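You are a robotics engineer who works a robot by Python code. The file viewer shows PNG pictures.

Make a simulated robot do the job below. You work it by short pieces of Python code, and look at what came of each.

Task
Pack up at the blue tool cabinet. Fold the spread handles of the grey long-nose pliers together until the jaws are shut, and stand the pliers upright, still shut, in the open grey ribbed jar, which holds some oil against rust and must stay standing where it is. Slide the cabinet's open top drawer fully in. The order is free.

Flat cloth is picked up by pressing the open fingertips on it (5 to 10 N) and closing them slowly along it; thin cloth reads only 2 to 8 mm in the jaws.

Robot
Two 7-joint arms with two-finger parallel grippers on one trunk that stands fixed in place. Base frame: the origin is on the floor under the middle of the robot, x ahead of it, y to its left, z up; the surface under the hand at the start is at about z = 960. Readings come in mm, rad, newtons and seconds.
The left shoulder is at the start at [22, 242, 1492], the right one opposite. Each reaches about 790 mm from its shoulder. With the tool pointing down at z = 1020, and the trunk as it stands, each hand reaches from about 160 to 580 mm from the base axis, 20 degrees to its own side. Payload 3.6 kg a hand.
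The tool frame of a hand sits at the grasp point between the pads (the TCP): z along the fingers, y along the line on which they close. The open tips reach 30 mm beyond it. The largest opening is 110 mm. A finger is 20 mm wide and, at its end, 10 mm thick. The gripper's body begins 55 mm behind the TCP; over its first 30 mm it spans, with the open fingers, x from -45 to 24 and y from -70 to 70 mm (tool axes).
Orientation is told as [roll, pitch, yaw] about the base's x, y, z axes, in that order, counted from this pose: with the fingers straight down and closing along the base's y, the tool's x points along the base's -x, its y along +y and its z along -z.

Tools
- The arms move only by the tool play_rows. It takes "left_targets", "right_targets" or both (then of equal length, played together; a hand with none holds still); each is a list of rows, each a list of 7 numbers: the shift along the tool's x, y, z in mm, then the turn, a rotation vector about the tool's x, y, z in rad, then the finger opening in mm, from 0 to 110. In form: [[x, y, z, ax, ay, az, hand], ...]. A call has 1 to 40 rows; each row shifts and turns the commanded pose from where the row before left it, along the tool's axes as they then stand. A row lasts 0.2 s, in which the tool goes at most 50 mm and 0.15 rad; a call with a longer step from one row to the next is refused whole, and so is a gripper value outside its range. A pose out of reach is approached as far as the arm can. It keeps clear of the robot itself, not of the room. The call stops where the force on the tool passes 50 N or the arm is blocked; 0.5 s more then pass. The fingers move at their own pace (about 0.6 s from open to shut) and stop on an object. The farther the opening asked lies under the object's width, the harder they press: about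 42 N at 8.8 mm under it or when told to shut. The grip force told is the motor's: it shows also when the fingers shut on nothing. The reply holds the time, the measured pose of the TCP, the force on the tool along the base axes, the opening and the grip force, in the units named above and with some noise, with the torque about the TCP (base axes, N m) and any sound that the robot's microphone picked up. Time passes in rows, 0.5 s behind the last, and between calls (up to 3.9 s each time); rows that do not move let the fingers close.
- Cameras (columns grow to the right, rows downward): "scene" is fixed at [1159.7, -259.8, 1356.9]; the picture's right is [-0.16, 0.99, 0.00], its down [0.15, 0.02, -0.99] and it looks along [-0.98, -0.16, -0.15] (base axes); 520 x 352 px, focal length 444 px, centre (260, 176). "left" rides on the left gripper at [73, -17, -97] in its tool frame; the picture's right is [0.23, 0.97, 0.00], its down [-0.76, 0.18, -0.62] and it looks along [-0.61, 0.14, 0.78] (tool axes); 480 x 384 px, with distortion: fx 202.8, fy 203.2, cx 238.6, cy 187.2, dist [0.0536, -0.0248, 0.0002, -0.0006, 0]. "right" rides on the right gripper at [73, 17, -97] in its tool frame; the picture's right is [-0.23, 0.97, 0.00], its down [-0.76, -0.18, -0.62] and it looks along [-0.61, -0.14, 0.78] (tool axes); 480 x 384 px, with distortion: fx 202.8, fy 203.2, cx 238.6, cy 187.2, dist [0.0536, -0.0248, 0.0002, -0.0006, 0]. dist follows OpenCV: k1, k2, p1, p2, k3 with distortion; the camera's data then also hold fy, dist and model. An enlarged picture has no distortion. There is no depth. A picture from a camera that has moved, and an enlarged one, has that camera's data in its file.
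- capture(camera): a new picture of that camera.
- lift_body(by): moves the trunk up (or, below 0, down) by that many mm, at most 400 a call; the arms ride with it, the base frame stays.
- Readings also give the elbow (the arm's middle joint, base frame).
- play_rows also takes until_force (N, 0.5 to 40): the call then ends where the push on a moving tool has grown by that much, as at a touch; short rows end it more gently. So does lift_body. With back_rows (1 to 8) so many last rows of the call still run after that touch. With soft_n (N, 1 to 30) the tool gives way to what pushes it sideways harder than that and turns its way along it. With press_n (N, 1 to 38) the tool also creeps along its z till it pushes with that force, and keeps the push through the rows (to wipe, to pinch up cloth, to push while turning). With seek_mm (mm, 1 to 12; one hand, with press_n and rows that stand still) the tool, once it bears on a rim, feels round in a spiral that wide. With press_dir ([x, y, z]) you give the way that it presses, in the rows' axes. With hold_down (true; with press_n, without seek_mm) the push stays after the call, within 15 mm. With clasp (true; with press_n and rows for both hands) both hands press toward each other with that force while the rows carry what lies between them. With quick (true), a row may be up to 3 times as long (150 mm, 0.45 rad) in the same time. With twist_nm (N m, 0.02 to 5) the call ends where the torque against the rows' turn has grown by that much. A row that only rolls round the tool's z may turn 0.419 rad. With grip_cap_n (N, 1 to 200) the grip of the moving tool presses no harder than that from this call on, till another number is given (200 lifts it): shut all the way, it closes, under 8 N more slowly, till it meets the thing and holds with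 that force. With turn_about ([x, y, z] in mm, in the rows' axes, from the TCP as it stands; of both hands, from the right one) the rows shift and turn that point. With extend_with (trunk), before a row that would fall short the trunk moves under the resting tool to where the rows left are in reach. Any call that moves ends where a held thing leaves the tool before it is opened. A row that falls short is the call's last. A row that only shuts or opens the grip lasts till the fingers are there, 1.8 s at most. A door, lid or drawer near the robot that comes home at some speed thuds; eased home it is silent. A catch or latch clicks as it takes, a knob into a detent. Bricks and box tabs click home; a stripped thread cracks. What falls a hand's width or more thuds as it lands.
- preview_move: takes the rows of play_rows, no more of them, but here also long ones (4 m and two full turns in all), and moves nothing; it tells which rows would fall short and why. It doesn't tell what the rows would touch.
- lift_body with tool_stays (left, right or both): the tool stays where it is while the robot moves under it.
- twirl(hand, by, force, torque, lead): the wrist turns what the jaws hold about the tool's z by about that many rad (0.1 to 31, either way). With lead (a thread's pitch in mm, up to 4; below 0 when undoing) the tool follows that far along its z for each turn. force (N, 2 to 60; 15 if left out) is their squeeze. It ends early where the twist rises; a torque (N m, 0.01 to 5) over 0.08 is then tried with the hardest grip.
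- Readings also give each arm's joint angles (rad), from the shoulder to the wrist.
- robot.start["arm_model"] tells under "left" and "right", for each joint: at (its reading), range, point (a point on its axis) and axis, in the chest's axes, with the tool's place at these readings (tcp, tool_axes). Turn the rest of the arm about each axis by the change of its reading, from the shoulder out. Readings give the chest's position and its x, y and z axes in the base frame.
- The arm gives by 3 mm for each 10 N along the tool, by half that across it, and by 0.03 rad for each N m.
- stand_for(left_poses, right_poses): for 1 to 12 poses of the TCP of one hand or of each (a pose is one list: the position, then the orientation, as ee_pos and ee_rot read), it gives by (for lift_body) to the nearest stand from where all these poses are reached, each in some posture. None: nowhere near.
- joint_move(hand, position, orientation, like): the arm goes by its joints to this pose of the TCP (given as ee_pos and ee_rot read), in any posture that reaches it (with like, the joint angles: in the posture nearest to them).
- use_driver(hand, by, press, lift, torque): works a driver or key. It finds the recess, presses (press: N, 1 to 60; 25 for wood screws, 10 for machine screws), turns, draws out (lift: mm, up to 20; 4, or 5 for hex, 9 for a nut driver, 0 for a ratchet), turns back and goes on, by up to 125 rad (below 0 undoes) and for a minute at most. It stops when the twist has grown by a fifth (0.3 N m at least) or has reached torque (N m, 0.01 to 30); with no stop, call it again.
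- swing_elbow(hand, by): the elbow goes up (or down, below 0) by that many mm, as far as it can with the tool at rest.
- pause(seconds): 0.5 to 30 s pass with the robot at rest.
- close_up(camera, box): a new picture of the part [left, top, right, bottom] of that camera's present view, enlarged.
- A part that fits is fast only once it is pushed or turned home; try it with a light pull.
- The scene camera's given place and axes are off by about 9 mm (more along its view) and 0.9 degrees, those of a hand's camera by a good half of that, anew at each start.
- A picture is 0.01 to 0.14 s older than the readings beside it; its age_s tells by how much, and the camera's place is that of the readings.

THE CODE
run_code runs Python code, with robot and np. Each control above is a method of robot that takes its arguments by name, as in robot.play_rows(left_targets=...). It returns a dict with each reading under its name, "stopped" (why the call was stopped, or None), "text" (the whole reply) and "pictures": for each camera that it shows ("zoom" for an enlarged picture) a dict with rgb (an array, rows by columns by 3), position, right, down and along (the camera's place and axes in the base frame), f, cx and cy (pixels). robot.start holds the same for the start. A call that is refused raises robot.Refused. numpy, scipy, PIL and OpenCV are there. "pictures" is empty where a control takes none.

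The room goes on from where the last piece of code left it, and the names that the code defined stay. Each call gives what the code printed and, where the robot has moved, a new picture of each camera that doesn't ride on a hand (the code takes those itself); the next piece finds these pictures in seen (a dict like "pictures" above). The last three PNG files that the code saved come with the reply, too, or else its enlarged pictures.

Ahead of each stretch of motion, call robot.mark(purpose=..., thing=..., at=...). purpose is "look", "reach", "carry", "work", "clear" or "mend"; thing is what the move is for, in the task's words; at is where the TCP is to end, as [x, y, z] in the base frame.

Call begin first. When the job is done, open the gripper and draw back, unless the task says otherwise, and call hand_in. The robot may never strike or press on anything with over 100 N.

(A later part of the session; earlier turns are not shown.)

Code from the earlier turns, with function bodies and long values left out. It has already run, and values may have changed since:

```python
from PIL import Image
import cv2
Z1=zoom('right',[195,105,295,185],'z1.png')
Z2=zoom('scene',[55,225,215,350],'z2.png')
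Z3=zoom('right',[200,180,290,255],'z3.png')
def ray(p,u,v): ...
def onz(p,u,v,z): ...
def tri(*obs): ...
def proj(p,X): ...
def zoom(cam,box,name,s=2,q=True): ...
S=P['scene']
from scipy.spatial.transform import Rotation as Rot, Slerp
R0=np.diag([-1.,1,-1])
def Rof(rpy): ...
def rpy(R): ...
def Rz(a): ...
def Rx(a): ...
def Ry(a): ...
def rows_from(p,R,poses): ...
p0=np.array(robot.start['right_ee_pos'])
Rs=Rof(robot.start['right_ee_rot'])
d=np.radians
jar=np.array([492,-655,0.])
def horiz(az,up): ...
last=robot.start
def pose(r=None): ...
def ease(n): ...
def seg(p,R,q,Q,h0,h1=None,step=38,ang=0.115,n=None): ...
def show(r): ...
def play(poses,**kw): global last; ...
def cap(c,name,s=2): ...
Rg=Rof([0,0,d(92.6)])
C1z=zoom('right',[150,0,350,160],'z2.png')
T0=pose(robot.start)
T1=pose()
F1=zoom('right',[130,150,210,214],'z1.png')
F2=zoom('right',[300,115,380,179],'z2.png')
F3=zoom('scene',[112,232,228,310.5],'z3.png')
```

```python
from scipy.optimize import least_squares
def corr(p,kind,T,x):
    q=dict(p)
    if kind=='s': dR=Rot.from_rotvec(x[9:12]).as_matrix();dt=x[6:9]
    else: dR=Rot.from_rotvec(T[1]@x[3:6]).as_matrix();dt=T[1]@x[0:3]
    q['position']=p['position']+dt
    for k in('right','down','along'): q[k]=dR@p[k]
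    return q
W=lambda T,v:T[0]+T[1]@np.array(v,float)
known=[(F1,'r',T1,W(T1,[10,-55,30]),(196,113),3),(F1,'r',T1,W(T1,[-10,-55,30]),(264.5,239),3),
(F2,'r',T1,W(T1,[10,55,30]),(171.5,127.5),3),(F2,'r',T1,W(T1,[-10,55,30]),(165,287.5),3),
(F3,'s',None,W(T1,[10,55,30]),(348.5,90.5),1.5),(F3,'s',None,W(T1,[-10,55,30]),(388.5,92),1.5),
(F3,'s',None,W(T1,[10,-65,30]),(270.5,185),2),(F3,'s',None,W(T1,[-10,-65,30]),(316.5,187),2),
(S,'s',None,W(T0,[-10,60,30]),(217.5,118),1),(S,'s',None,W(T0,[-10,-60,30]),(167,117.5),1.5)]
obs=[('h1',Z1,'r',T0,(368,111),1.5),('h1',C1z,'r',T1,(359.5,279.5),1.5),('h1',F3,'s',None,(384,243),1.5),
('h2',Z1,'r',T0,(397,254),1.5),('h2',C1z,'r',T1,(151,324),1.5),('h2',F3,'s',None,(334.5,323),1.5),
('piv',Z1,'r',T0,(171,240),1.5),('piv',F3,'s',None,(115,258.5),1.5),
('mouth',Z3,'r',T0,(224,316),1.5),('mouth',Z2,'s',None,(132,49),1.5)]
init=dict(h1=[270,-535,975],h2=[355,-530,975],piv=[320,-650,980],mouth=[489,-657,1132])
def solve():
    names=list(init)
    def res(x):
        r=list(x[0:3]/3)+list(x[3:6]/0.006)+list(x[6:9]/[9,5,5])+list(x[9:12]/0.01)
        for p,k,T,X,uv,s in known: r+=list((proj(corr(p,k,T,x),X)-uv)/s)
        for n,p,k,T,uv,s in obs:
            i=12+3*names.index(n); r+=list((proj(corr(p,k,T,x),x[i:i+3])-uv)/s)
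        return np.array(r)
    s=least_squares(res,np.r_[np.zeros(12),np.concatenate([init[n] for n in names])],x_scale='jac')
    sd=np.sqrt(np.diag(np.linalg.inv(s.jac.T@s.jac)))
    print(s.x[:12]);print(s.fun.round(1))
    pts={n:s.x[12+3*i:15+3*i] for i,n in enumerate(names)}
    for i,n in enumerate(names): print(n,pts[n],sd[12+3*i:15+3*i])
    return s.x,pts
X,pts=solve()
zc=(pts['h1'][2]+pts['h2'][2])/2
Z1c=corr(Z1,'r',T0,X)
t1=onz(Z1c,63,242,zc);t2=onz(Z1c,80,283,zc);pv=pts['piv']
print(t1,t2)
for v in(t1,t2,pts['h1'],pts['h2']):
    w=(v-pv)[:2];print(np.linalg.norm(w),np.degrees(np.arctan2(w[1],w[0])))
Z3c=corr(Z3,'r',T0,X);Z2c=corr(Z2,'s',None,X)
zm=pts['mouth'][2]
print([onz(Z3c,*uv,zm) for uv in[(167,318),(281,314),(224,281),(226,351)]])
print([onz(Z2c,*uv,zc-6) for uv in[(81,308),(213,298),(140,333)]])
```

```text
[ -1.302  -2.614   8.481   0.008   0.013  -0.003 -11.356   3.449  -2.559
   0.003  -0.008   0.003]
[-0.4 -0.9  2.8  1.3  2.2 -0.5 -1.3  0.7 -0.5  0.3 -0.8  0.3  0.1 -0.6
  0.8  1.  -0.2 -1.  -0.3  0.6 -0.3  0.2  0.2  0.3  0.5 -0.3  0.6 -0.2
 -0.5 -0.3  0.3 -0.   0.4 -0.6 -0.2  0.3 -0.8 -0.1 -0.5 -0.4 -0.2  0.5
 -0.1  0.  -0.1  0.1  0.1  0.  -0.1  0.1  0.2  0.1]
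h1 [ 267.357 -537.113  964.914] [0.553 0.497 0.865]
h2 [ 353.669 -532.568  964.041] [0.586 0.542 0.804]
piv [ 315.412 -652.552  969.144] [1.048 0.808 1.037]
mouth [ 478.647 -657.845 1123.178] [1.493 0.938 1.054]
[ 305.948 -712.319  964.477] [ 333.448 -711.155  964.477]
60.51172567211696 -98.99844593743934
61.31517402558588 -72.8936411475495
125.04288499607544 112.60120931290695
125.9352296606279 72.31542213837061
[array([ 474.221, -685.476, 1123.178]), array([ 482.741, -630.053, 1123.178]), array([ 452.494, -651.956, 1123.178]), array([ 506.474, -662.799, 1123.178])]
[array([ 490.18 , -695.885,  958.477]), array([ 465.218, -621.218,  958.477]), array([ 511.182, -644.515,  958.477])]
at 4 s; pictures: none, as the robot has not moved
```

```python
G=np.array([310.9,-542.6,990.5])
robot.mark(purpose='reach',thing='grey long-nose pliers',at=G.tolist())
p,R=pose()
ps=[]
for z,s in[(1062,.2),(1047,.55),(1030,.85),(1014,1),(1002,1),(995,1)]:
    ps.append((np.r_[p[:2]+(G[:2]-p[:2])*s,z],Rg,110))
play(ps)
T2=pose()
C2=cap('right','z1.png')
F4=zoom('scene',[135,262,222,321],'z2.png')
```

```text
{'stopped': None, 'time': 5.6, 'right_ee_pos': [311.3, -543.3, 995.0], 'right_ee_rot': [-0.003, 0.0, 1.613], 'right_wrist_force': [0.3, -0.2, 0.6], 'right_wrist_torque': [-0.02, -0.02, 0.0], 'right_opening': 110.1, 'right_grip_force': 0.1, 'right_joint angles': [0.843, 0.019, 1.686, 1.272, 1.817, 1.548, -0.363], 'right_elbow': [252.2, -276.1, 1283.2], "right joints allow a turn about the tool's z of": [3.316, -3.316], 'chest position': [2.5, -0.1, 1492.0]}
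["right joints allow a turn about the tool's z of: [3.316, -3.316]"]
at 6 s; pictures: scene, z1.png, z2.png
```

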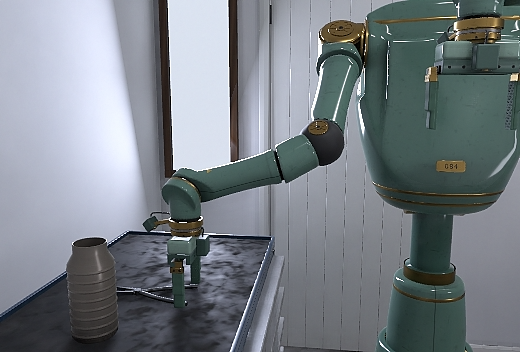

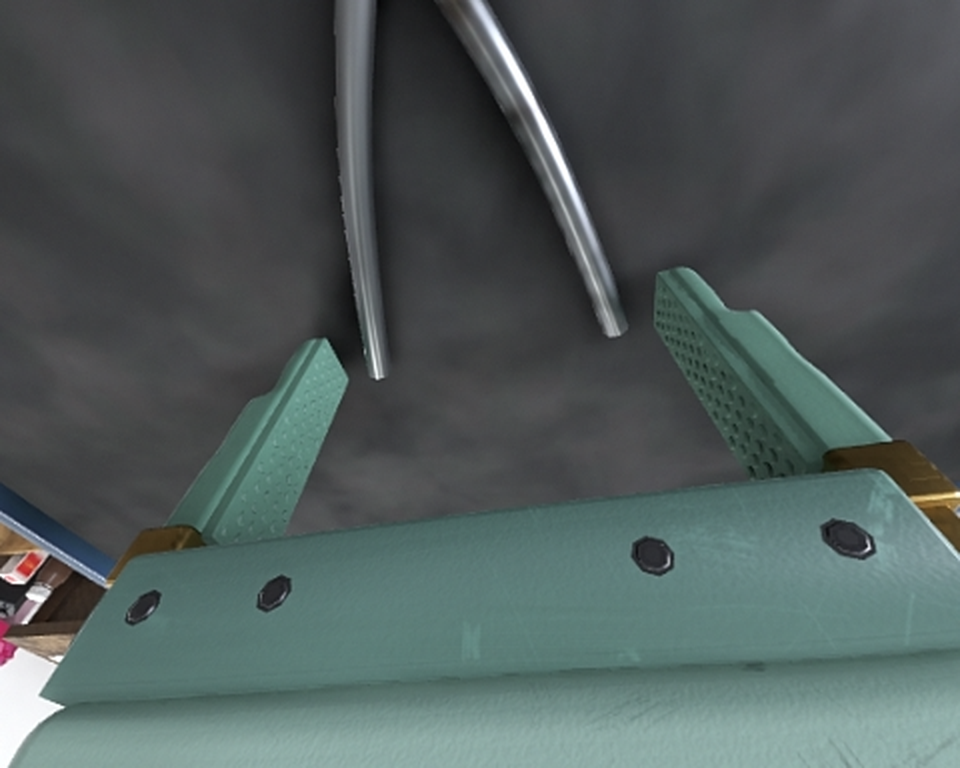

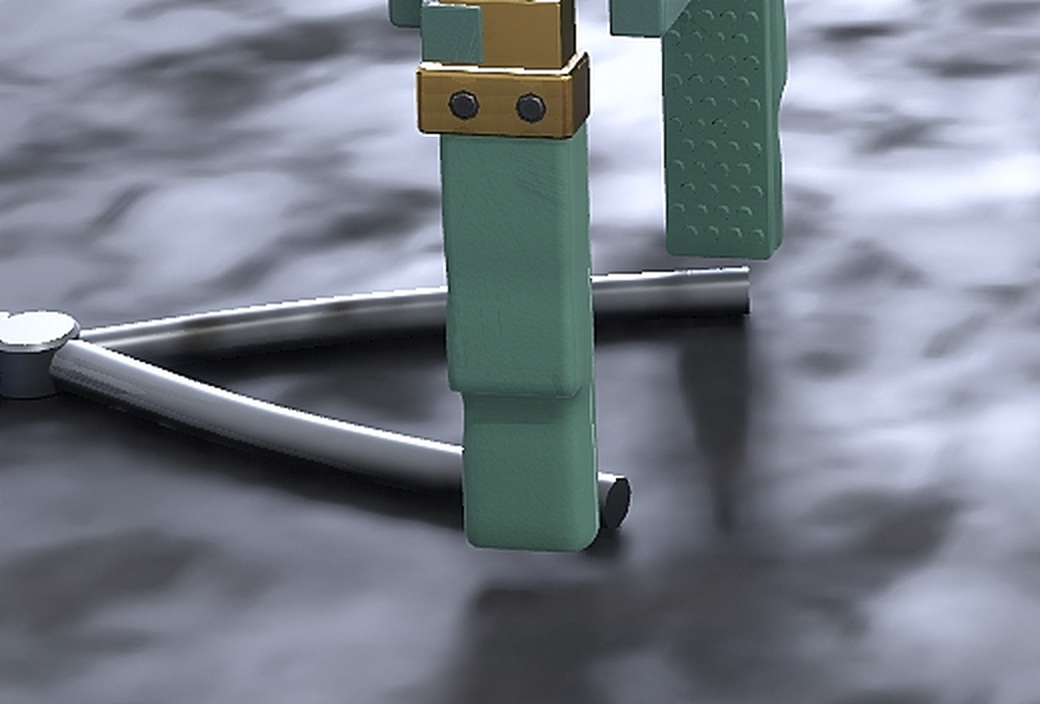

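```python
rows=[[-0.5,0,1.5,0,0,0,110]]*2+[[0,0,0.8,0,0,0,110]]*8
last=robot.play_rows(right_targets=rows,until_force=3);show(last)
```

```text
{'stopped': "stopped in row 7 (right hand): the force on the tool changed by as much as was asked; the commanded pose now lies on the row's line, as far along as the tool got", 'time': 7.6, 'right_ee_pos': [311.7, -543.5, 989.4], 'right_ee_rot': [-0.003, 0.0, 1.613], 'right_wrist_force': [1.1, 0.5, 1.3], 'right_wrist_torque': [0.01, 0.05, -0.02], 'right_opening': 110.1, 'right_grip_force': 0.0, 'right_joint angles': [0.834, 0.023, 1.688, 1.255, 1.826, 1.532, -0.349], 'right_elbow': [250.2, -277.9, 1274.8], "right joints allow a turn about the tool's z of": [3.316, -3.316], 'chest position': [2.5, 0.2, 1492.0]}
["right joints allow a turn about the tool's z of: [3.316, -3.316]", "stopped in row 7 (right hand): the force on the tool changed by as much as was asked; the commanded pose now lies on the row's line, as far along as the tool got"]
at 8 s; pictures: scene
```

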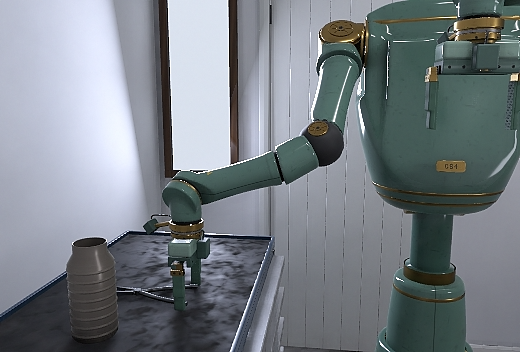

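```python
robot.mark(purpose='work',thing='handles of the grey long-nose pliers',at=[311.5,-543,990])
rows=[[0,0,-0.7,0,0,0,102]]+[[0,0,0,0,0,0,h] for h in(95,88,80,72,64,56,48,41,34,24)]+[[0,0,0,0,0,0,24]]
last=robot.play_rows(right_targets=rows);show(last)
T3=pose()
C3=cap('right','z1.png')
F5=zoom('scene',[108,255,208,323],'z2.png')
F6=zoom('right',[200,120,300,200],'z3.png')
```

```text
{'stopped': None, 'time': 10.9, 'right_ee_pos': [311.4, -543.5, 991.0], 'right_ee_rot': [-0.001, -0.003, 1.615], 'right_wrist_force': [-1.3, 0.4, 0.0], 'right_mean force': [-0.01, 0.06, 0.16], 'right_wrist_torque': [-0.01, 0.0, -0.04], 'right_opening': 41.2, 'right_grip_force': 37.9, 'right_joint angles': [0.836, 0.023, 1.688, 1.257, 1.822, 1.539, -0.353], 'right_elbow': [250.1, -281.0, 1276.4], "right joints allow a turn about the tool's z of": [3.316, -3.316], 'chest position': [2.5, -0.0, 1492.0]}
["right joints allow a turn about the tool's z of: [3.316, -3.316]"]
at 11 s; pictures: scene, z1.png, z2.png, z3.png
```

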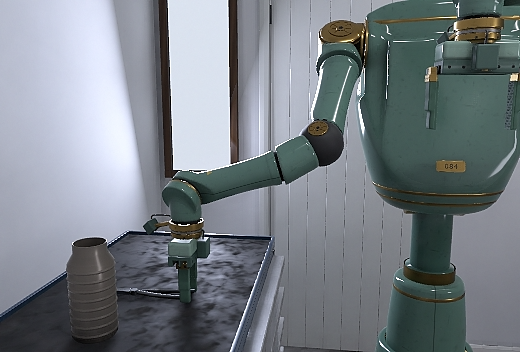

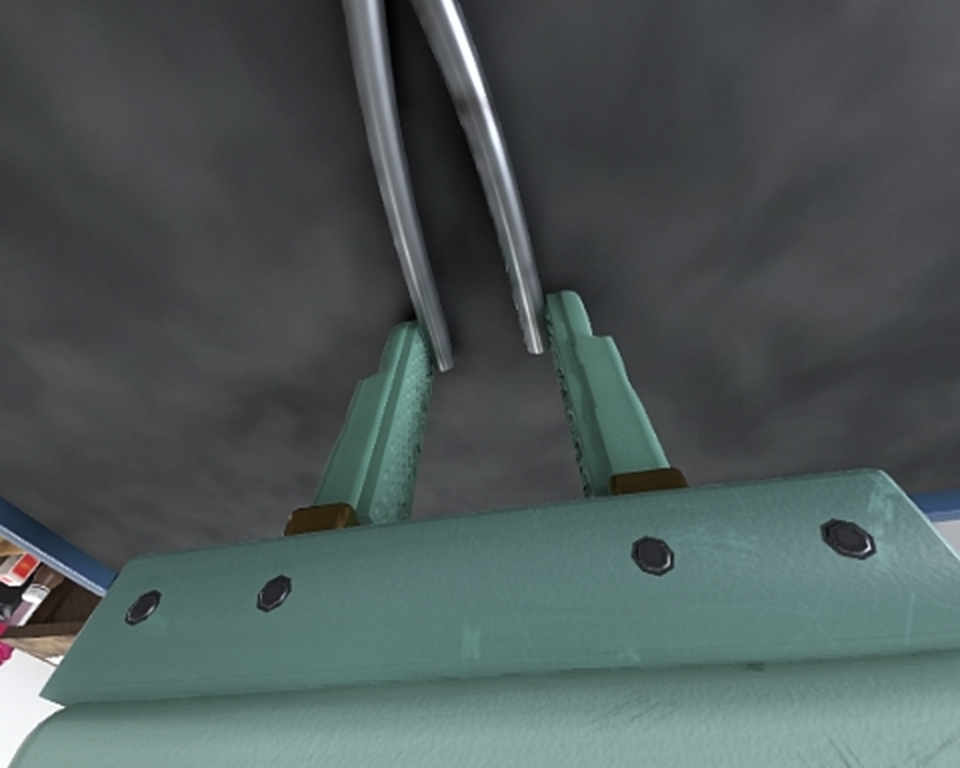

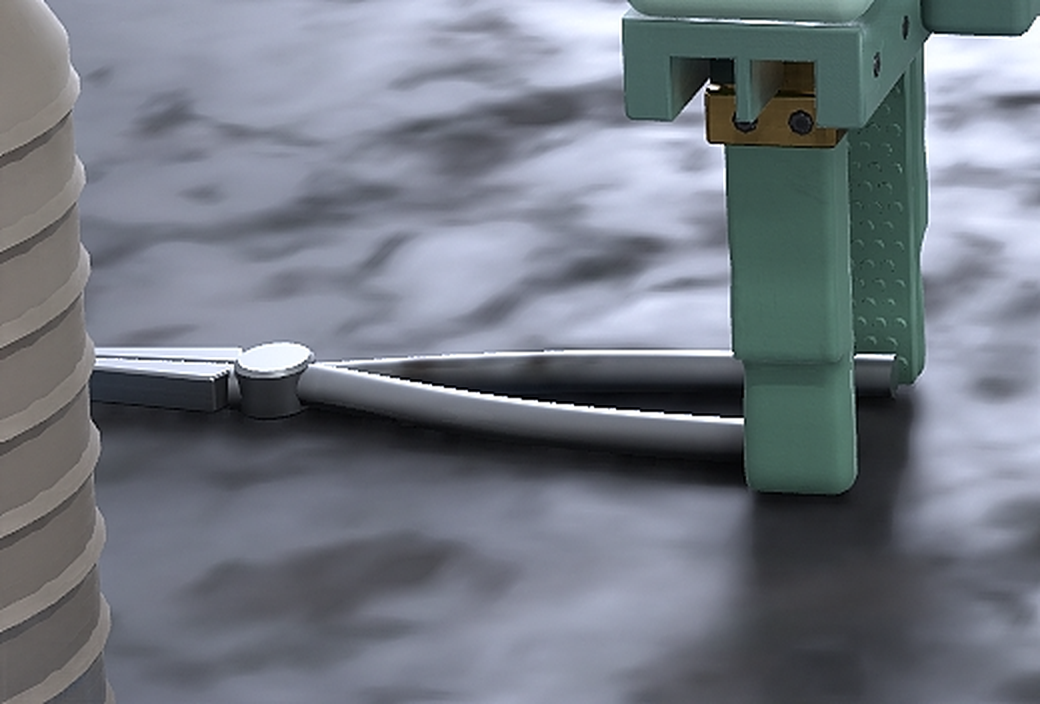

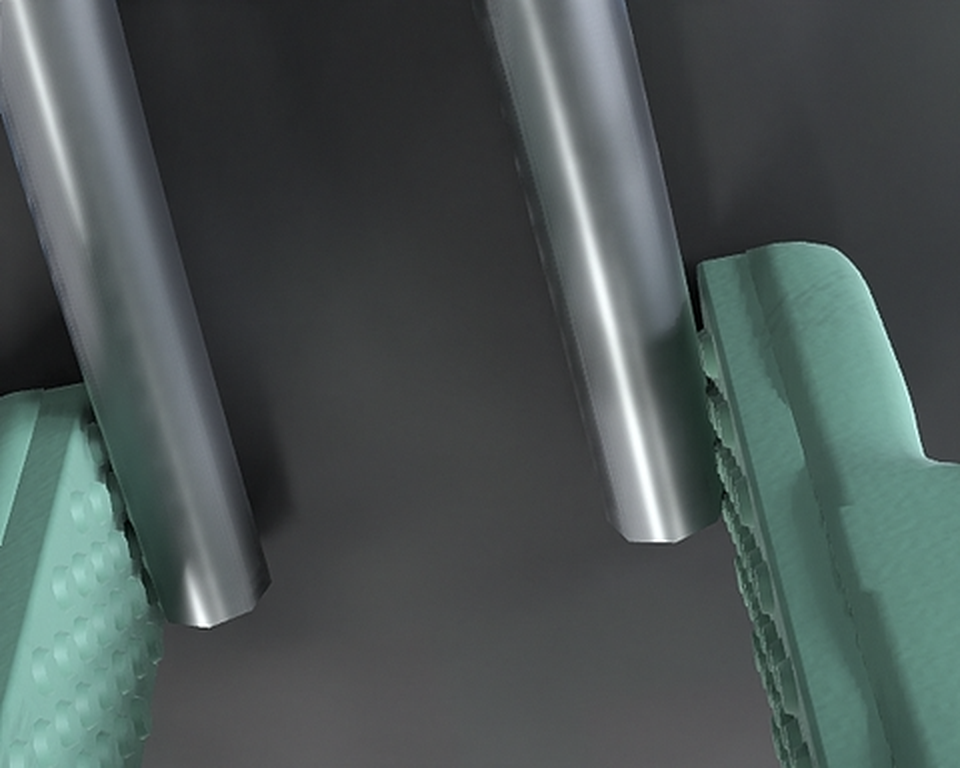

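```python
mouth=np.array([478.8,-657.6,1123.2])
F5c=corr(F5,'s',None,X)
pv=onz(F5c,275/2,357/2,969.2);print('pivot in tool',T3[1].T@(pv-T3[0]))
F6c=corr(F6,'r',T3,X)
for uv in[(214,600),(662,515)]: print(T3[1].T@(onz(F6c,uv[0]/2,uv[1]/2,964.3)-T3[0]))
tipT=np.array([177,0,26.7])
def ss(t): t=np.clip(t,0,1);return 3*t*t-2*t**3
def carry(az,n=26):
    p,R=pose();Rj=horiz(d(az),-1)
    q=mouth+[0,0,28]-Rj@tipT
    rv=Rot.from_matrix(R.T@Rj).as_rotvec();ps=[]
    for t in np.linspace(0,1,n+1)[1:]:
        ps.append((np.r_[p[:2]+(q-p)[:2]*ss((t-.3)/.7),p[2]+(q[2]-p[2])*ss(t/.85)],R@Rot.from_rotvec(rv*ss((t-.02)/.9)).as_matrix(),24))
    return ps,q,Rj
for az in(-25,-15,-5):
    ps,q,Rj=carry(az)
    tail=[(q-[0,0,100],Rj,24),(q-[0,0,192],Rj,24),(q-[0,0,185]-60*Rj[:,2],Rj,70),(q-[0,0,120]-120*Rj[:,2],Rj,70)]
    print(az,robot.preview_move(right_targets=rows_from(*pose(),ps+tail))['text'])
ps,q,Rj=carry(-15)
for a,b,_ in ps:
    t=a+b@tipT;print(a.round(),t.round(),np.linalg.norm((t-mouth)[:2]).round())
rw=np.array(rows_from(*pose(),ps));print(np.linalg.norm(rw[:,:3],axis=1).max(),np.linalg.norm(rw[:,3:6],axis=1).max())
```

```text
pivot in tool [116.461   0.606  21.45 ]
[-10.012 -17.371  26.748]
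[-9.568 16.048 26.713]
-25 right hand would fall short: row 28 (row 28: joint 3, 5 at its end (1 is at the shoulder); short by 12.0 mm and 0.0 rad; another posture of the arm reaches the last pose; with extend_with the robot looks for a place from which the rows are in reach)
-15 every row is in reach
-5 every row is in reach
[ 311. -544.  993.] [ 319. -720.  966.] 172.0
[ 311. -544.  999.] [ 317. -720.  969.] 174.0
[ 311. -544. 1008.] [ 313. -719.  975.] 177.0
[ 311. -544. 1020.] [ 307. -718.  981.] 182.0
[ 311. -544. 1035.] [ 300. -716.  989.] 188.0
[ 311. -544. 1052.] [ 293. -713.  997.] 194.0
[ 311. -544. 1071.] [ 285. -708. 1005.] 200.0
[ 311. -544. 1092.] [ 278. -701. 1014.] 206.0
[ 313. -545. 1113.] [ 274. -694. 1023.] 208.0
[ 317. -548. 1136.] [ 273. -687. 1032.] 208.0
[ 323. -552. 1158.] [ 277. -680. 1042.] 203.0
[ 331. -558. 1181.] [ 284. -673. 1052.] 195.0
[ 339. -565. 1204.] [ 295. -665. 1063.] 184.0
[ 350. -572. 1226.] [ 309. -659. 1074.] 170.0
[ 360. -581. 1246.] [ 326. -653. 1086.] 153.0
[ 372. -589. 1265.] [ 345. -649. 1099.] 134.0
[ 383. -598. 1283.] [ 366. -645. 1111.] 114.0
[ 395. -607. 1298.] [ 387. -643. 1123.] 93.0
[ 406. -615. 1310.] [ 407. -643. 1133.] 73.0
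[ 417. -623. 1320.] [ 426. -643. 1142.] 55.0
[ 427. -631. 1326.] [ 443. -645. 1148.] 38.0
[ 435. -637. 1328.] [ 457. -647. 1151.] 24.0
[ 443. -643. 1328.] [ 467. -651. 1151.] 13.0
[ 448. -647. 1328.] [ 474. -654. 1151.] 6.0
[ 452. -650. 1328.] [ 478. -657. 1151.] 2.0
[ 453. -651. 1328.] [ 479. -658. 1151.] 0.0
25.122496262467717 0.1458015768761661
at 11 s; pictures: scene
```

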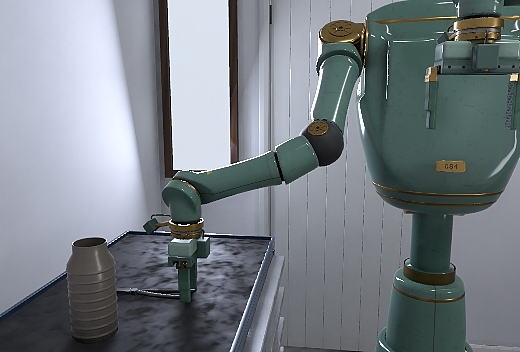

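```python
ps,q,Rj=carry(-10,30)
robot.mark(purpose='carry',thing='grey long-nose pliers',at=q.tolist())
play(ps)
T4=pose()
C4=cap('right','z1.png')
F7=zoom('scene',[10,120,200,270],'z2.png')
F8=zoom('scene',[45,185,145,253],'z3.png')
```

```text
{'stopped': None, 'time': 17.3, 'right_ee_pos': [451.4, -651.0, 1329.2], 'right_ee_rot': [-1.674, -1.562, 1.501], 'right_wrist_force': [0.0, 0.2, -2.7], 'right_wrist_torque': [0.01, 0.11, 0.01], 'right_opening': 41.6, 'right_grip_force': 38.6, 'right_joint angles': [1.737, 0.449, 2.243, 1.524, 2.183, 2.007, 0.173], 'right_elbow': [291.5, -400.2, 1515.4], "right joints allow a turn about the tool's z of": [2.967, -3.665], 'chest position': [3.6, -0.0, 1490.4]}
["right joints allow a turn about the tool's z of: [2.967, -3.665]"]
at 17 s; pictures: scene, z1.png, z2.png, z3.png
```

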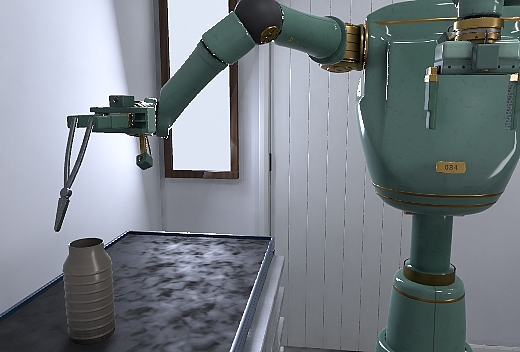

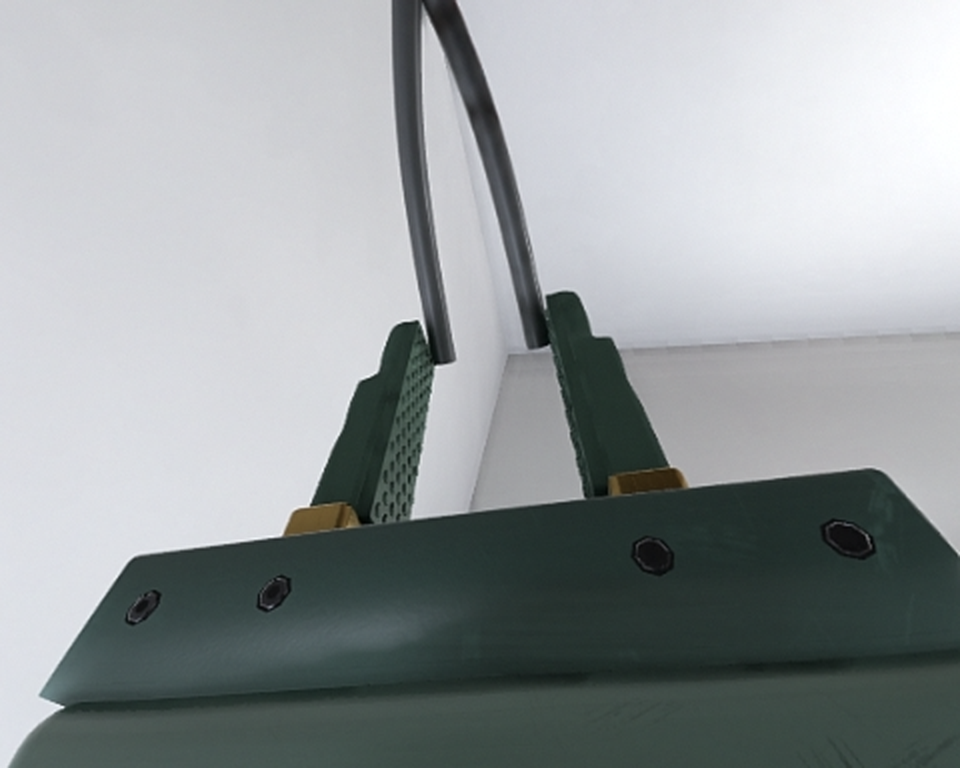

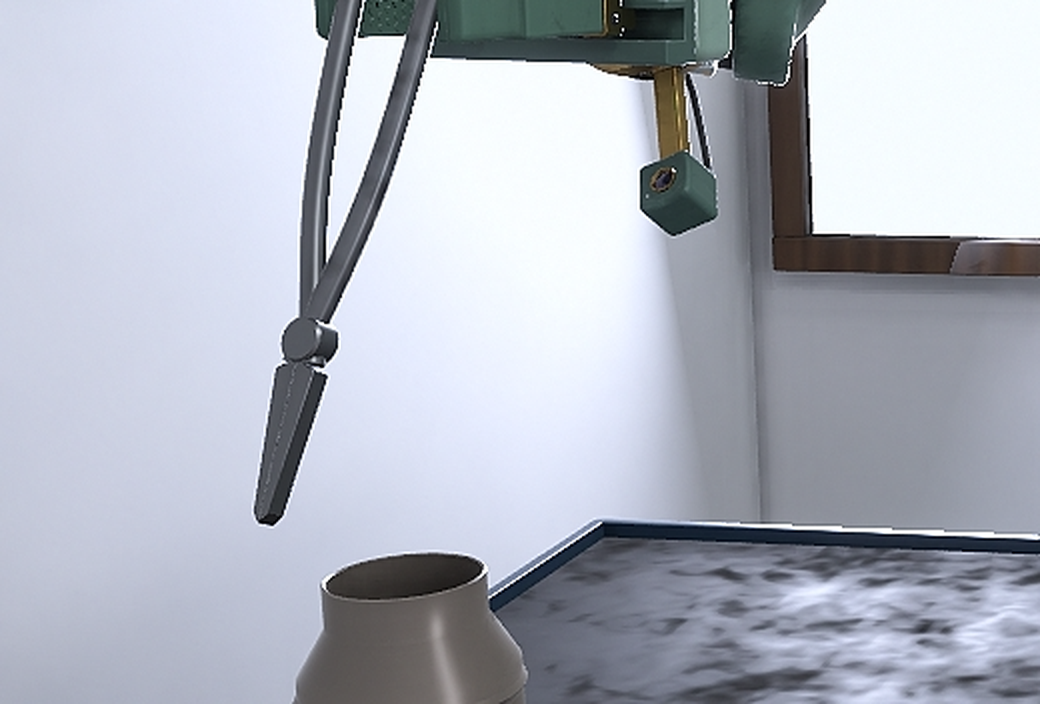

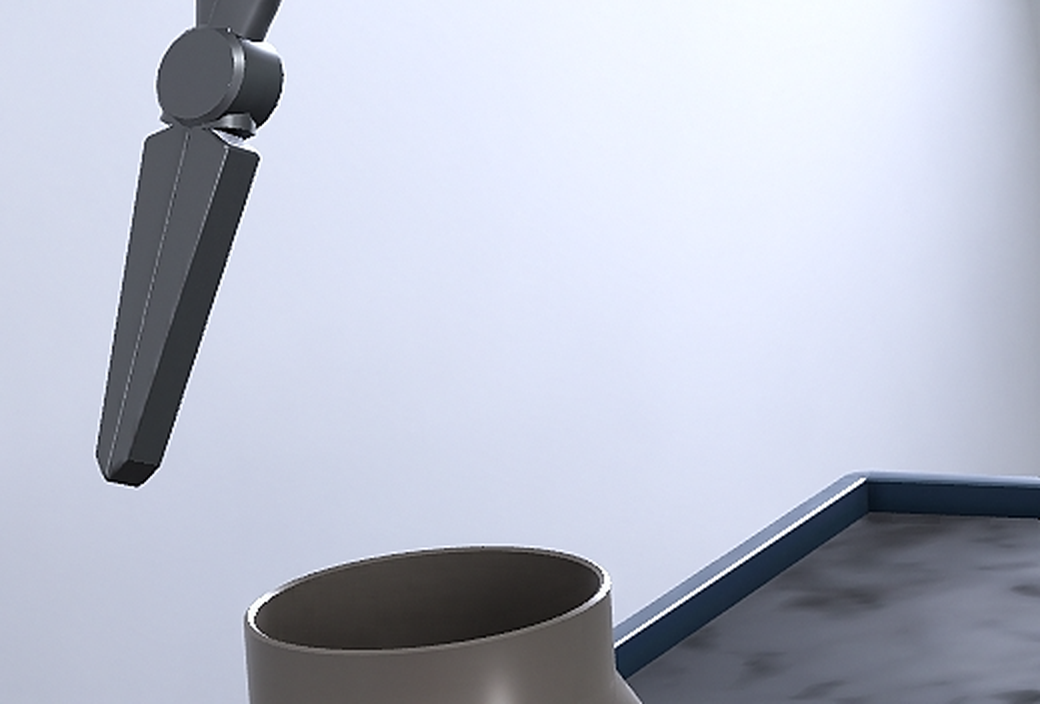

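```python
print(last['text'])
Z2b=zoom('scene',[55,225,215,350],'z1.png')
F9=zoom('scene',[40,90,140,158],'z2.png')
F10=zoom('right',[120,0,360,192],'z3.png')
```

```text
time: 17.3
left_ee_pos: [400.8, -40.3, 1348.2]
left_ee_rot: [0.0, 0.0, 0.078]
left_wrist_force: [0.7, -0.5, -0.8]
left_wrist_torque: [-0.03, -0.01, 0.0]
left_opening: 109.9
left_grip_force: 0.2
left_joint angles: [1.67, 0.093, -1.527, 1.527, 2.318, -1.991, 2.175]
left_elbow: [335.1, 241.4, 1519.9]
right_ee_pos: [451.4, -651.0, 1329.2]
right_ee_rot: [-1.674, -1.562, 1.501]
right_wrist_force: [0.0, 0.2, -2.7]
right_wrist_torque: [0.01, 0.11, 0.01]
right_opening: 41.6
right_grip_force: 38.6
right_joint angles: [1.737, 0.449, 2.243, 1.524, 2.183, 2.007, 0.173]
right_elbow: [291.5, -400.2, 1515.4]
right joints allow a turn about the tool's z of: [2.967, -3.665]
trunk travel left (down, up): [-605.0, 158.0]
chest position: [3.6, -0.0, 1490.4]
chest axes: [[1.0, 0.0, -0.0072], [0.0, 1.0, 0.0003], [0.0072, -0.0003, 1.0]]
at 17 s; pictures: z1.png, z2.png, z3.png
```

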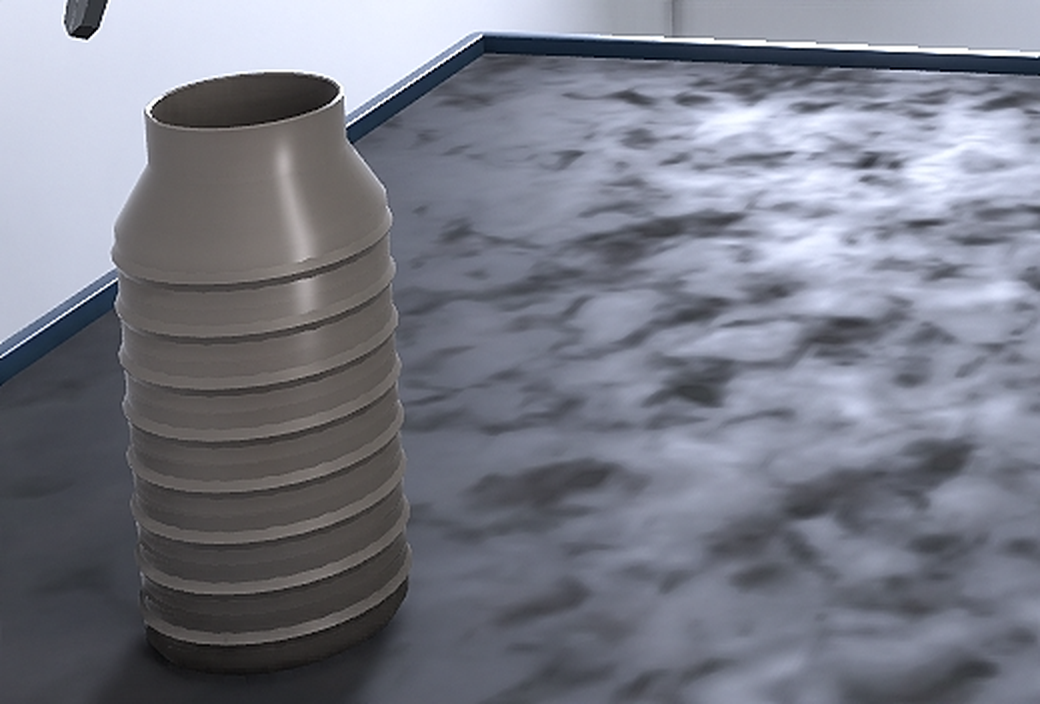

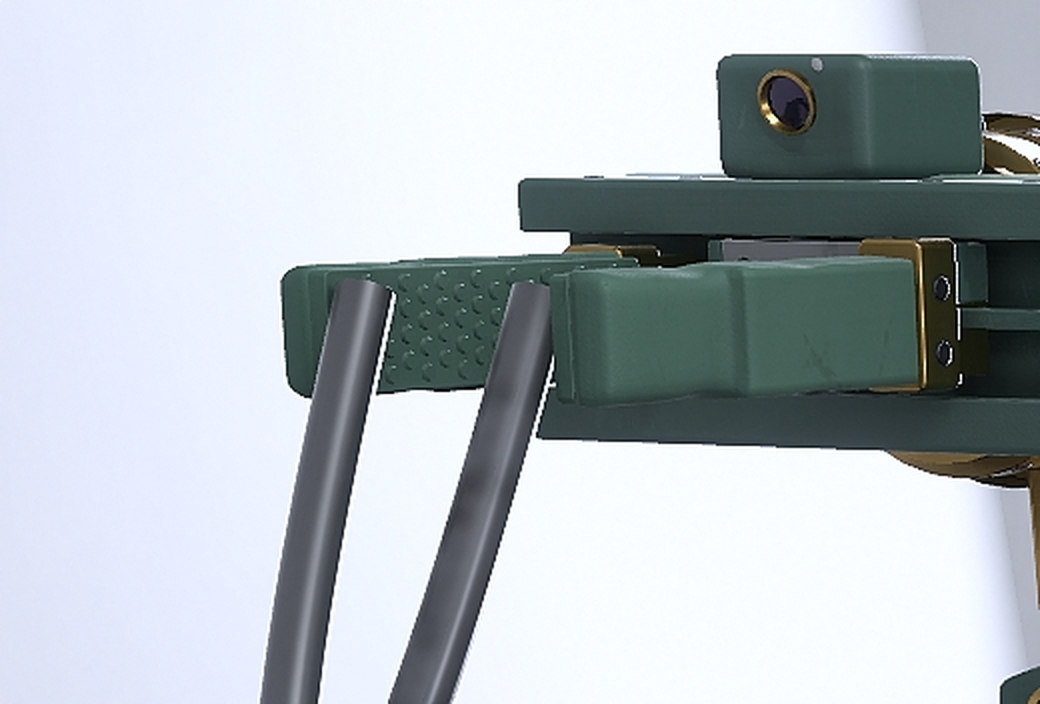

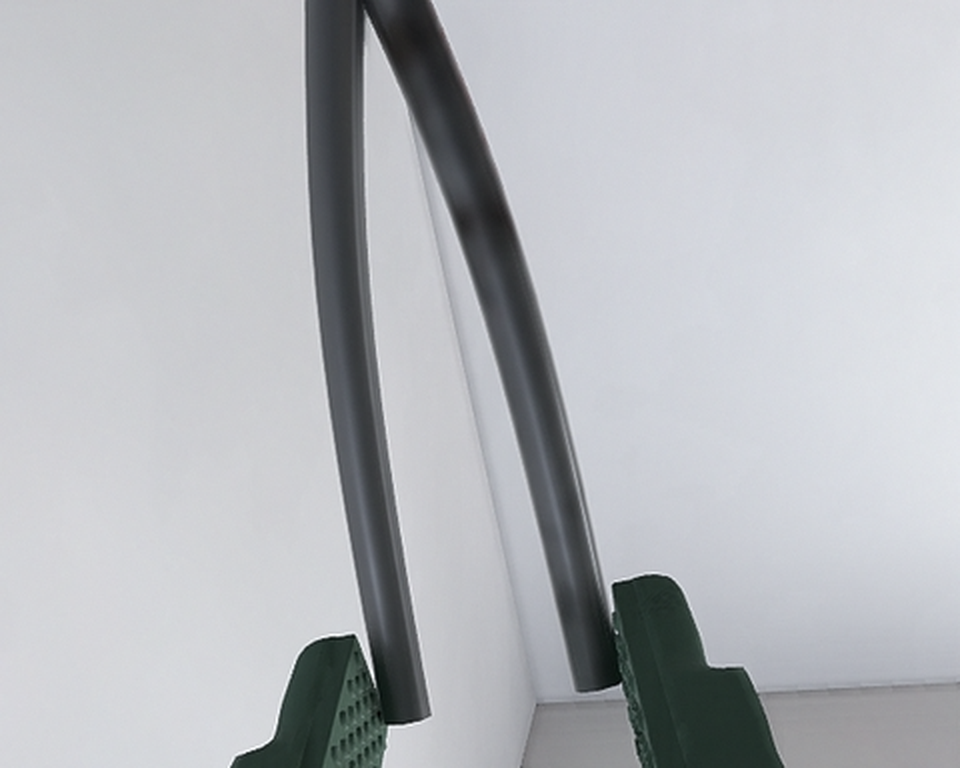

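```python
def shift(a,b,box,m=25):
    A=cv2.resize(cv2.cvtColor(a['rgb'],cv2.COLOR_RGB2Lab)[...,2],None,fx=4,fy=4,interpolation=cv2.INTER_CUBIC)
    B=cv2.resize(cv2.cvtColor(b['rgb'],cv2.COLOR_RGB2Lab)[...,2],None,fx=4,fy=4,interpolation=cv2.INTER_CUBIC)
    A=cv2.resize(a['rgb'],None,fx=4,fy=4,interpolation=cv2.INTER_CUBIC);B=cv2.resize(b['rgb'],None,fx=4,fy=4,interpolation=cv2.INTER_CUBIC)
    l,t,r,bb=[4*v for v in box]
    res=cv2.matchTemplate(B,A[t:bb,l:r],cv2.TM_CCOEFF_NORMED)
    sub=res[max(0,t-32):t+32,l-4*m:l+4*m];j,i=np.unravel_index(sub.argmax(),sub.shape)
    return (i-4*m)/4,(j+max(0,t-32)-t)/4,sub.max()
Z2bc=corr(Z2b,'s',None,X)
for box,z in[((88,34,178,66),1123.2),((90,295,200,338),965),((85,130,195,175),1075)]:
    du,dv,sc=shift(Z2,Z2b,box);u,v=(box[0]+box[2])/2,(box[1]+box[3])/2
    print(du,dv,sc,onz(Z2bc,u+du,v+dv,z)-onz(Z2c,u,v,z))
def ontool(p,uv,T,y):
    o,dd=ray(p,*uv);o=T[1].T@(o-T[0]);dd=T[1].T@dd
    return o+dd*(y-o[1])/dd[1]
F8c=corr(F8,'s',None,X);F9c=corr(F9,'s',None,X);F10c=corr(F10,'r',T4,X)
print('tip',ontool(F8c,(122/2,483/2),T4,0),'pivot',ontool(F8c,(220/2,76/2),T4,0))
print('ends',ontool(F9c,(363/2,284/2),T4,-16.7),ontool(F9c,(542/2,286/2),T4,16.3))
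print('ends hand cam',ontool(F10c,(406/2,720/2),T4,-16.7),ontool(F10c,(598/2,688/2),T4,16.3))
for a,b in[((363,284),(406,720)),((542,286),(598,688))]:
    w,e=tri((F9c,a[0]/2,a[1]/2),(F10c,b[0]/2,b[1]/2));print(T4[1].T@(w-T4[0]),e)
print('finger corners',[2*proj(F9c,W(T4,v)) for v in([-10,20.8,30],[10,20.8,30],[-10,-20.8,30],[-10,-30.8,30])])
F7c=corr(F7,'s',None,X)
w,e=tri((F7c,319/2,300/2),(F10c,360/2,-20/2));print('crotch',T4[1].T@(w-T4[0]),e)
print(T4[1])
```

```text
-8.75 1.25 0.9789586 [ 3.128 -3.852  0.   ]
-9.25 2.5 0.95909625 [ 3.591 -3.937  0.   ]
-9.75 2.0 0.97408855 [ 3.656 -3.935  0.   ]
tip [167.58    0.     99.089] pivot [110.708   0.     74.793]
ends [ -3.906 -16.7    27.771] [-4.215 16.3   26.17 ]
ends hand cam [ -3.483 -16.7    19.693] [-74.706  16.3   121.091]
[ -5.013 -18.485  24.339] [1.5, 1.5]
[-4.872 14.353 22.51 ] [1.2, 1.2]
finger corners [array([547.25, 249.52]), array([553.677, 379.745]), array([329.578, 244.858]), array([278.453, 243.763])]
crotch [93.681  0.282 71.74 ] [4.3, 4.3]
[[-0.001  0.172  0.985]
 [-0.009  0.985 -0.172]
 [-1.    -0.009  0.001]]
at 17 s; pictures: none, as the robot has not moved
```

```python
known+=[(F9,'s',None,W(T4,[-10,20.8,30]),(553/2,274/2),2),(F9,'s',None,W(T4,[10,20.8,30]),(558/2,403/2),2),
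(F9,'s',None,W(T4,[-10,-30.8,30]),(279/2,267/2),2),(F9,'s',None,W(T4,[10,-30.8,30]),(287/2,397/2),2)]
X,pts=solve()
F8c=corr(F8,'s',None,X);F9c=corr(F9,'s',None,X);F10c=corr(F10,'r',T4,X)
for y in(-2,0,2):
    a=ontool(F8c,(122/2,483/2),T4,y*1.5);b=ontool(F8c,(220/2,76/2),T4,y)
    e=(ontool(F9c,(363/2,284/2),T4,-16.5)+ontool(F9c,(542/2,286/2),T4,16.5))/2
    print(a,b,e,np.linalg.norm(a-b),np.linalg.norm(b-e),np.degrees(np.arctan2((a-e)[2],(a-e)[0])))
# hand camera: middle between the handles on the pliers' plane
ang=d(23);n=np.array([-np.sin(ang),0,np.cos(ang)])
for uv in[(334,10),(403,10),(335,250),(489,230),(406,720),(598,688)]:
    o,dd=ray(F10c,uv[0]/2,uv[1]/2);o=T4[1].T@(o-T4[0]);dd=T4[1].T@dd
    print(o+dd*((e-o)@n)/(dd@n))
```

```text
[-1.173 -2.443  8.457  0.009  0.013 -0.002 -6.319  5.871  3.712  0.001
 -0.013  0.002]
[-0.4 -0.8  2.8  1.5  2.1 -0.4 -0.7  1.2  0.7  0.1 -1.3  0.2  0.4 -0.5
  1.1  1.1 -0.3 -1.  -0.4  0.5 -0.5  0.4 -0.2  0.5  0.8  0.1  0.7  0.2
 -1.2  0.4  0.   0.5 -1.1 -0.3 -0.6 -0.2  0.7  0.   0.7 -0.9  0.8 -0.9
 -0.5 -0.  -0.9 -0.4 -0.2 -0.6 -0.5  0.2  0.  -0.1 -0.3  0.2  0.3  0.1
 -0.7  0.6  0.9  0.6]
h1 [ 267.52  -537.166  964.617] [0.548 0.486 0.859]
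h2 [ 353.929 -532.726  963.788] [0.577 0.529 0.773]
piv [ 315.729 -653.31   969.046] [1.029 0.748 0.95 ]
mouth [ 478.136 -658.665 1124.246] [1.297 0.856 0.845]
[165.872  -3.     97.923] [108.171  -2.     73.998] [-7.666 -0.    27.414] 62.4727564622058 124.86828036036339 22.11195652688951
[164.699   0.    100.985] [107.612   0.     76.136] [-7.666 -0.    27.414] 62.26072605662754 125.15090078412405 23.114132577999513
[163.527   3.    104.046] [107.053   2.     78.274] [-7.666 -0.    27.414] 62.08389641099324 125.50369112151432 24.114991216549686
[86.98  -5.223 67.589]
[84.648  4.449 66.599]
[ 59.743 -12.731  56.028]
[57.08  10.809 54.897]
[ -8.528 -18.763  27.048]
[-9.04  15.045 26.831]
at 17 s; pictures: none, as the robot has not moved
```

```python
mouth=np.array([481.7,-662.4,1124.])
tipT=np.array([164.6,0.3,101.2])
Rk=horiz(d(-10),-1)@Ry(d(23.1))
print('axis',Rk@np.array([np.cos(d(23.1)),0,np.sin(d(23.1))]))
p,R=pose()
tp=seg(p+R@tipT,R,mouth+[0,0,14],Rk,24,n=8)
ps=[(a-b@tipT,b,h) for a,b,h in tp];q=ps[-1][0]
pv=robot.preview_move(right_targets=rows_from(p,R,ps+[(q-[0,0,90],Rk,24),(q-[0,0,180],Rk,24),(q-[0,0,160]-50*Rk[:,2],Rk,70),(q-[0,0,100]-130*Rk[:,2],Rk,70)]))
print(q,pv['text'])
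if 'every row' in pv['text']:
    robot.mark(purpose='mend',thing='grey long-nose pliers',at=q.tolist())
    play(ps)
    T5=pose()
    F11=zoom('scene',[10,115,210,265],'z1.png')
    F12=zoom('scene',[45,188,145,256],'z2.png')
    F13=zoom('right',[120,0,360,192],'z3.png')
    F12c=corr(F12,'s',None,X)
    print(W(T5,tipT),2*proj(F12c,W(T5,tipT)),2*proj(F12c,mouth))
```

```text
axis [-0.  0. -1.]
[ 453.574 -657.745 1329.107] every row is in reach
{'stopped': None, 'time': 19.3, 'right_ee_pos': [453.2, -658.6, 1327.6], 'right_ee_rot': [0.003, -1.175, -0.18], 'right_wrist_force': [-0.1, 0.5, -3.0], 'right_wrist_torque': [-0.02, 0.04, 0.01], 'right_opening': 41.6, 'right_grip_force': 38.2, 'right_joint angles': [1.826, 0.361, 2.059, 1.543, 2.009, 1.649, 0.555], 'right_elbow': [301.0, -375.4, 1547.0], "right joints allow a turn about the tool's z of": [2.618, -4.363], 'chest position': [3.7, 0.1, 1490.4]}
["right joints allow a turn about the tool's z of: [2.618, -4.363]"]
[ 482.739 -663.362 1136.709] [422.363 500.916] [436.188 573.745]
at 19 s; pictures: scene, z1.png, z2.png, z3.png
```

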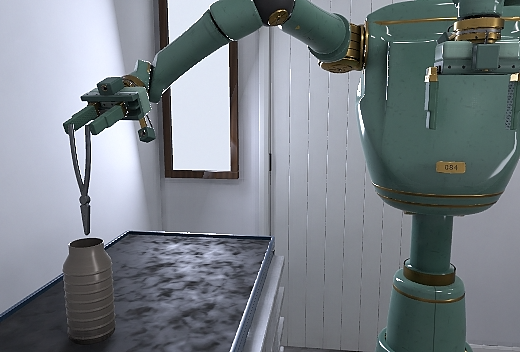

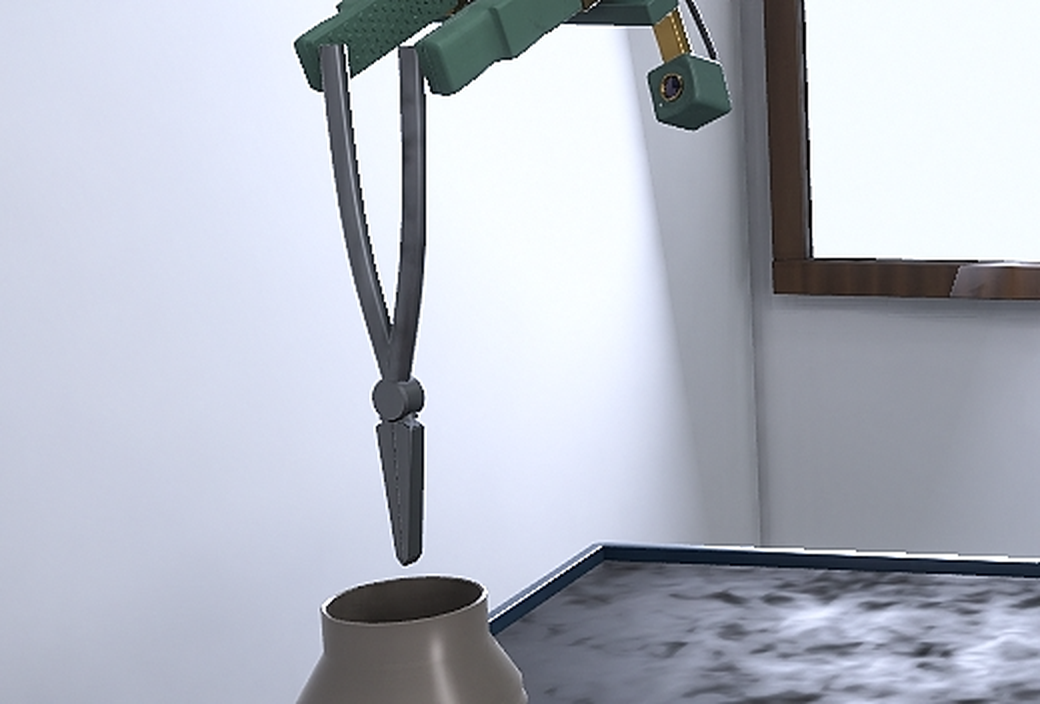

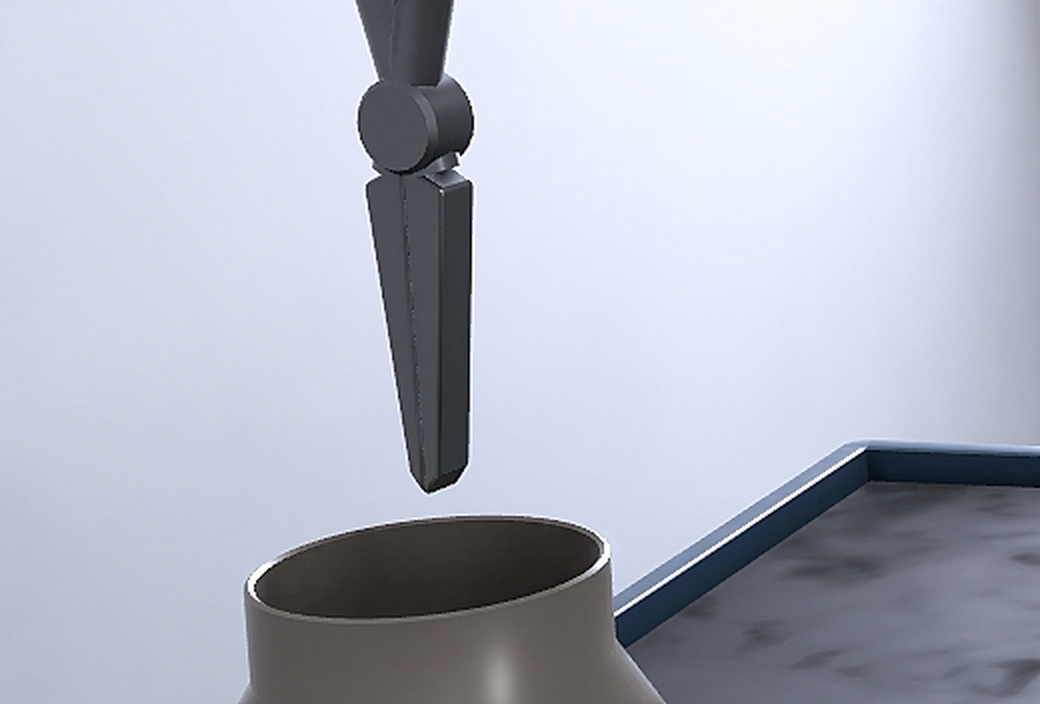

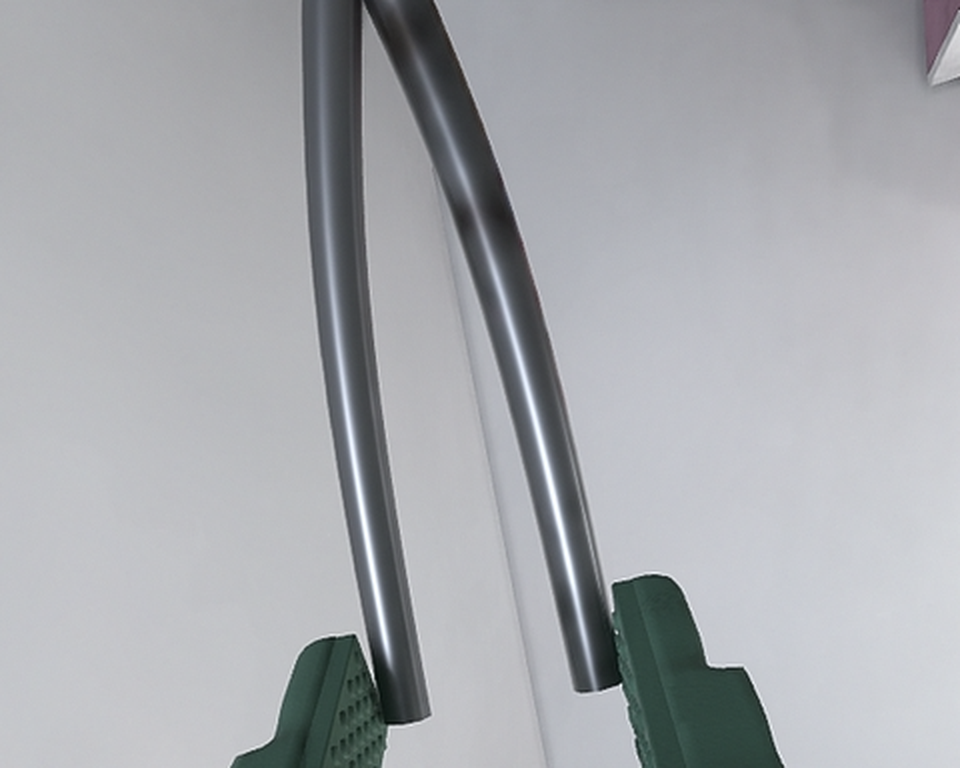

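```python
p,R=pose()
robot.mark(purpose='carry',thing='grey long-nose pliers',at=[453.5,-659.3,1154])
play(seg(p,R,[453.5,-659.3,1203],R,24,n=9))
T6=pose()
F14=zoom('scene',[35,185,150,263],'z1.png')
F15=zoom('right',[100,0,340,192],'z2.png')
```

```text
{'stopped': None, 'time': 21.4, 'right_ee_pos': [454.3, -657.5, 1205.5], 'right_ee_rot': [0.018, -1.172, -0.196], 'right_wrist_force': [0.5, -1.2, -2.1], 'right_wrist_torque': [0.0, 0.05, 0.0], 'right_opening': 41.6, 'right_grip_force': 38.4, 'right_joint angles': [1.492, 0.435, 2.253, 1.316, 2.248, 1.592, 0.499], 'right_elbow': [290.5, -395.6, 1448.1], "right joints allow a turn about the tool's z of": [2.618, -4.014], 'chest position': [2.9, -1.6, 1492.9]}
["right joints allow a turn about the tool's z of: [2.618, -4.014]"]
at 21 s; pictures: scene, z1.png, z2.png
```

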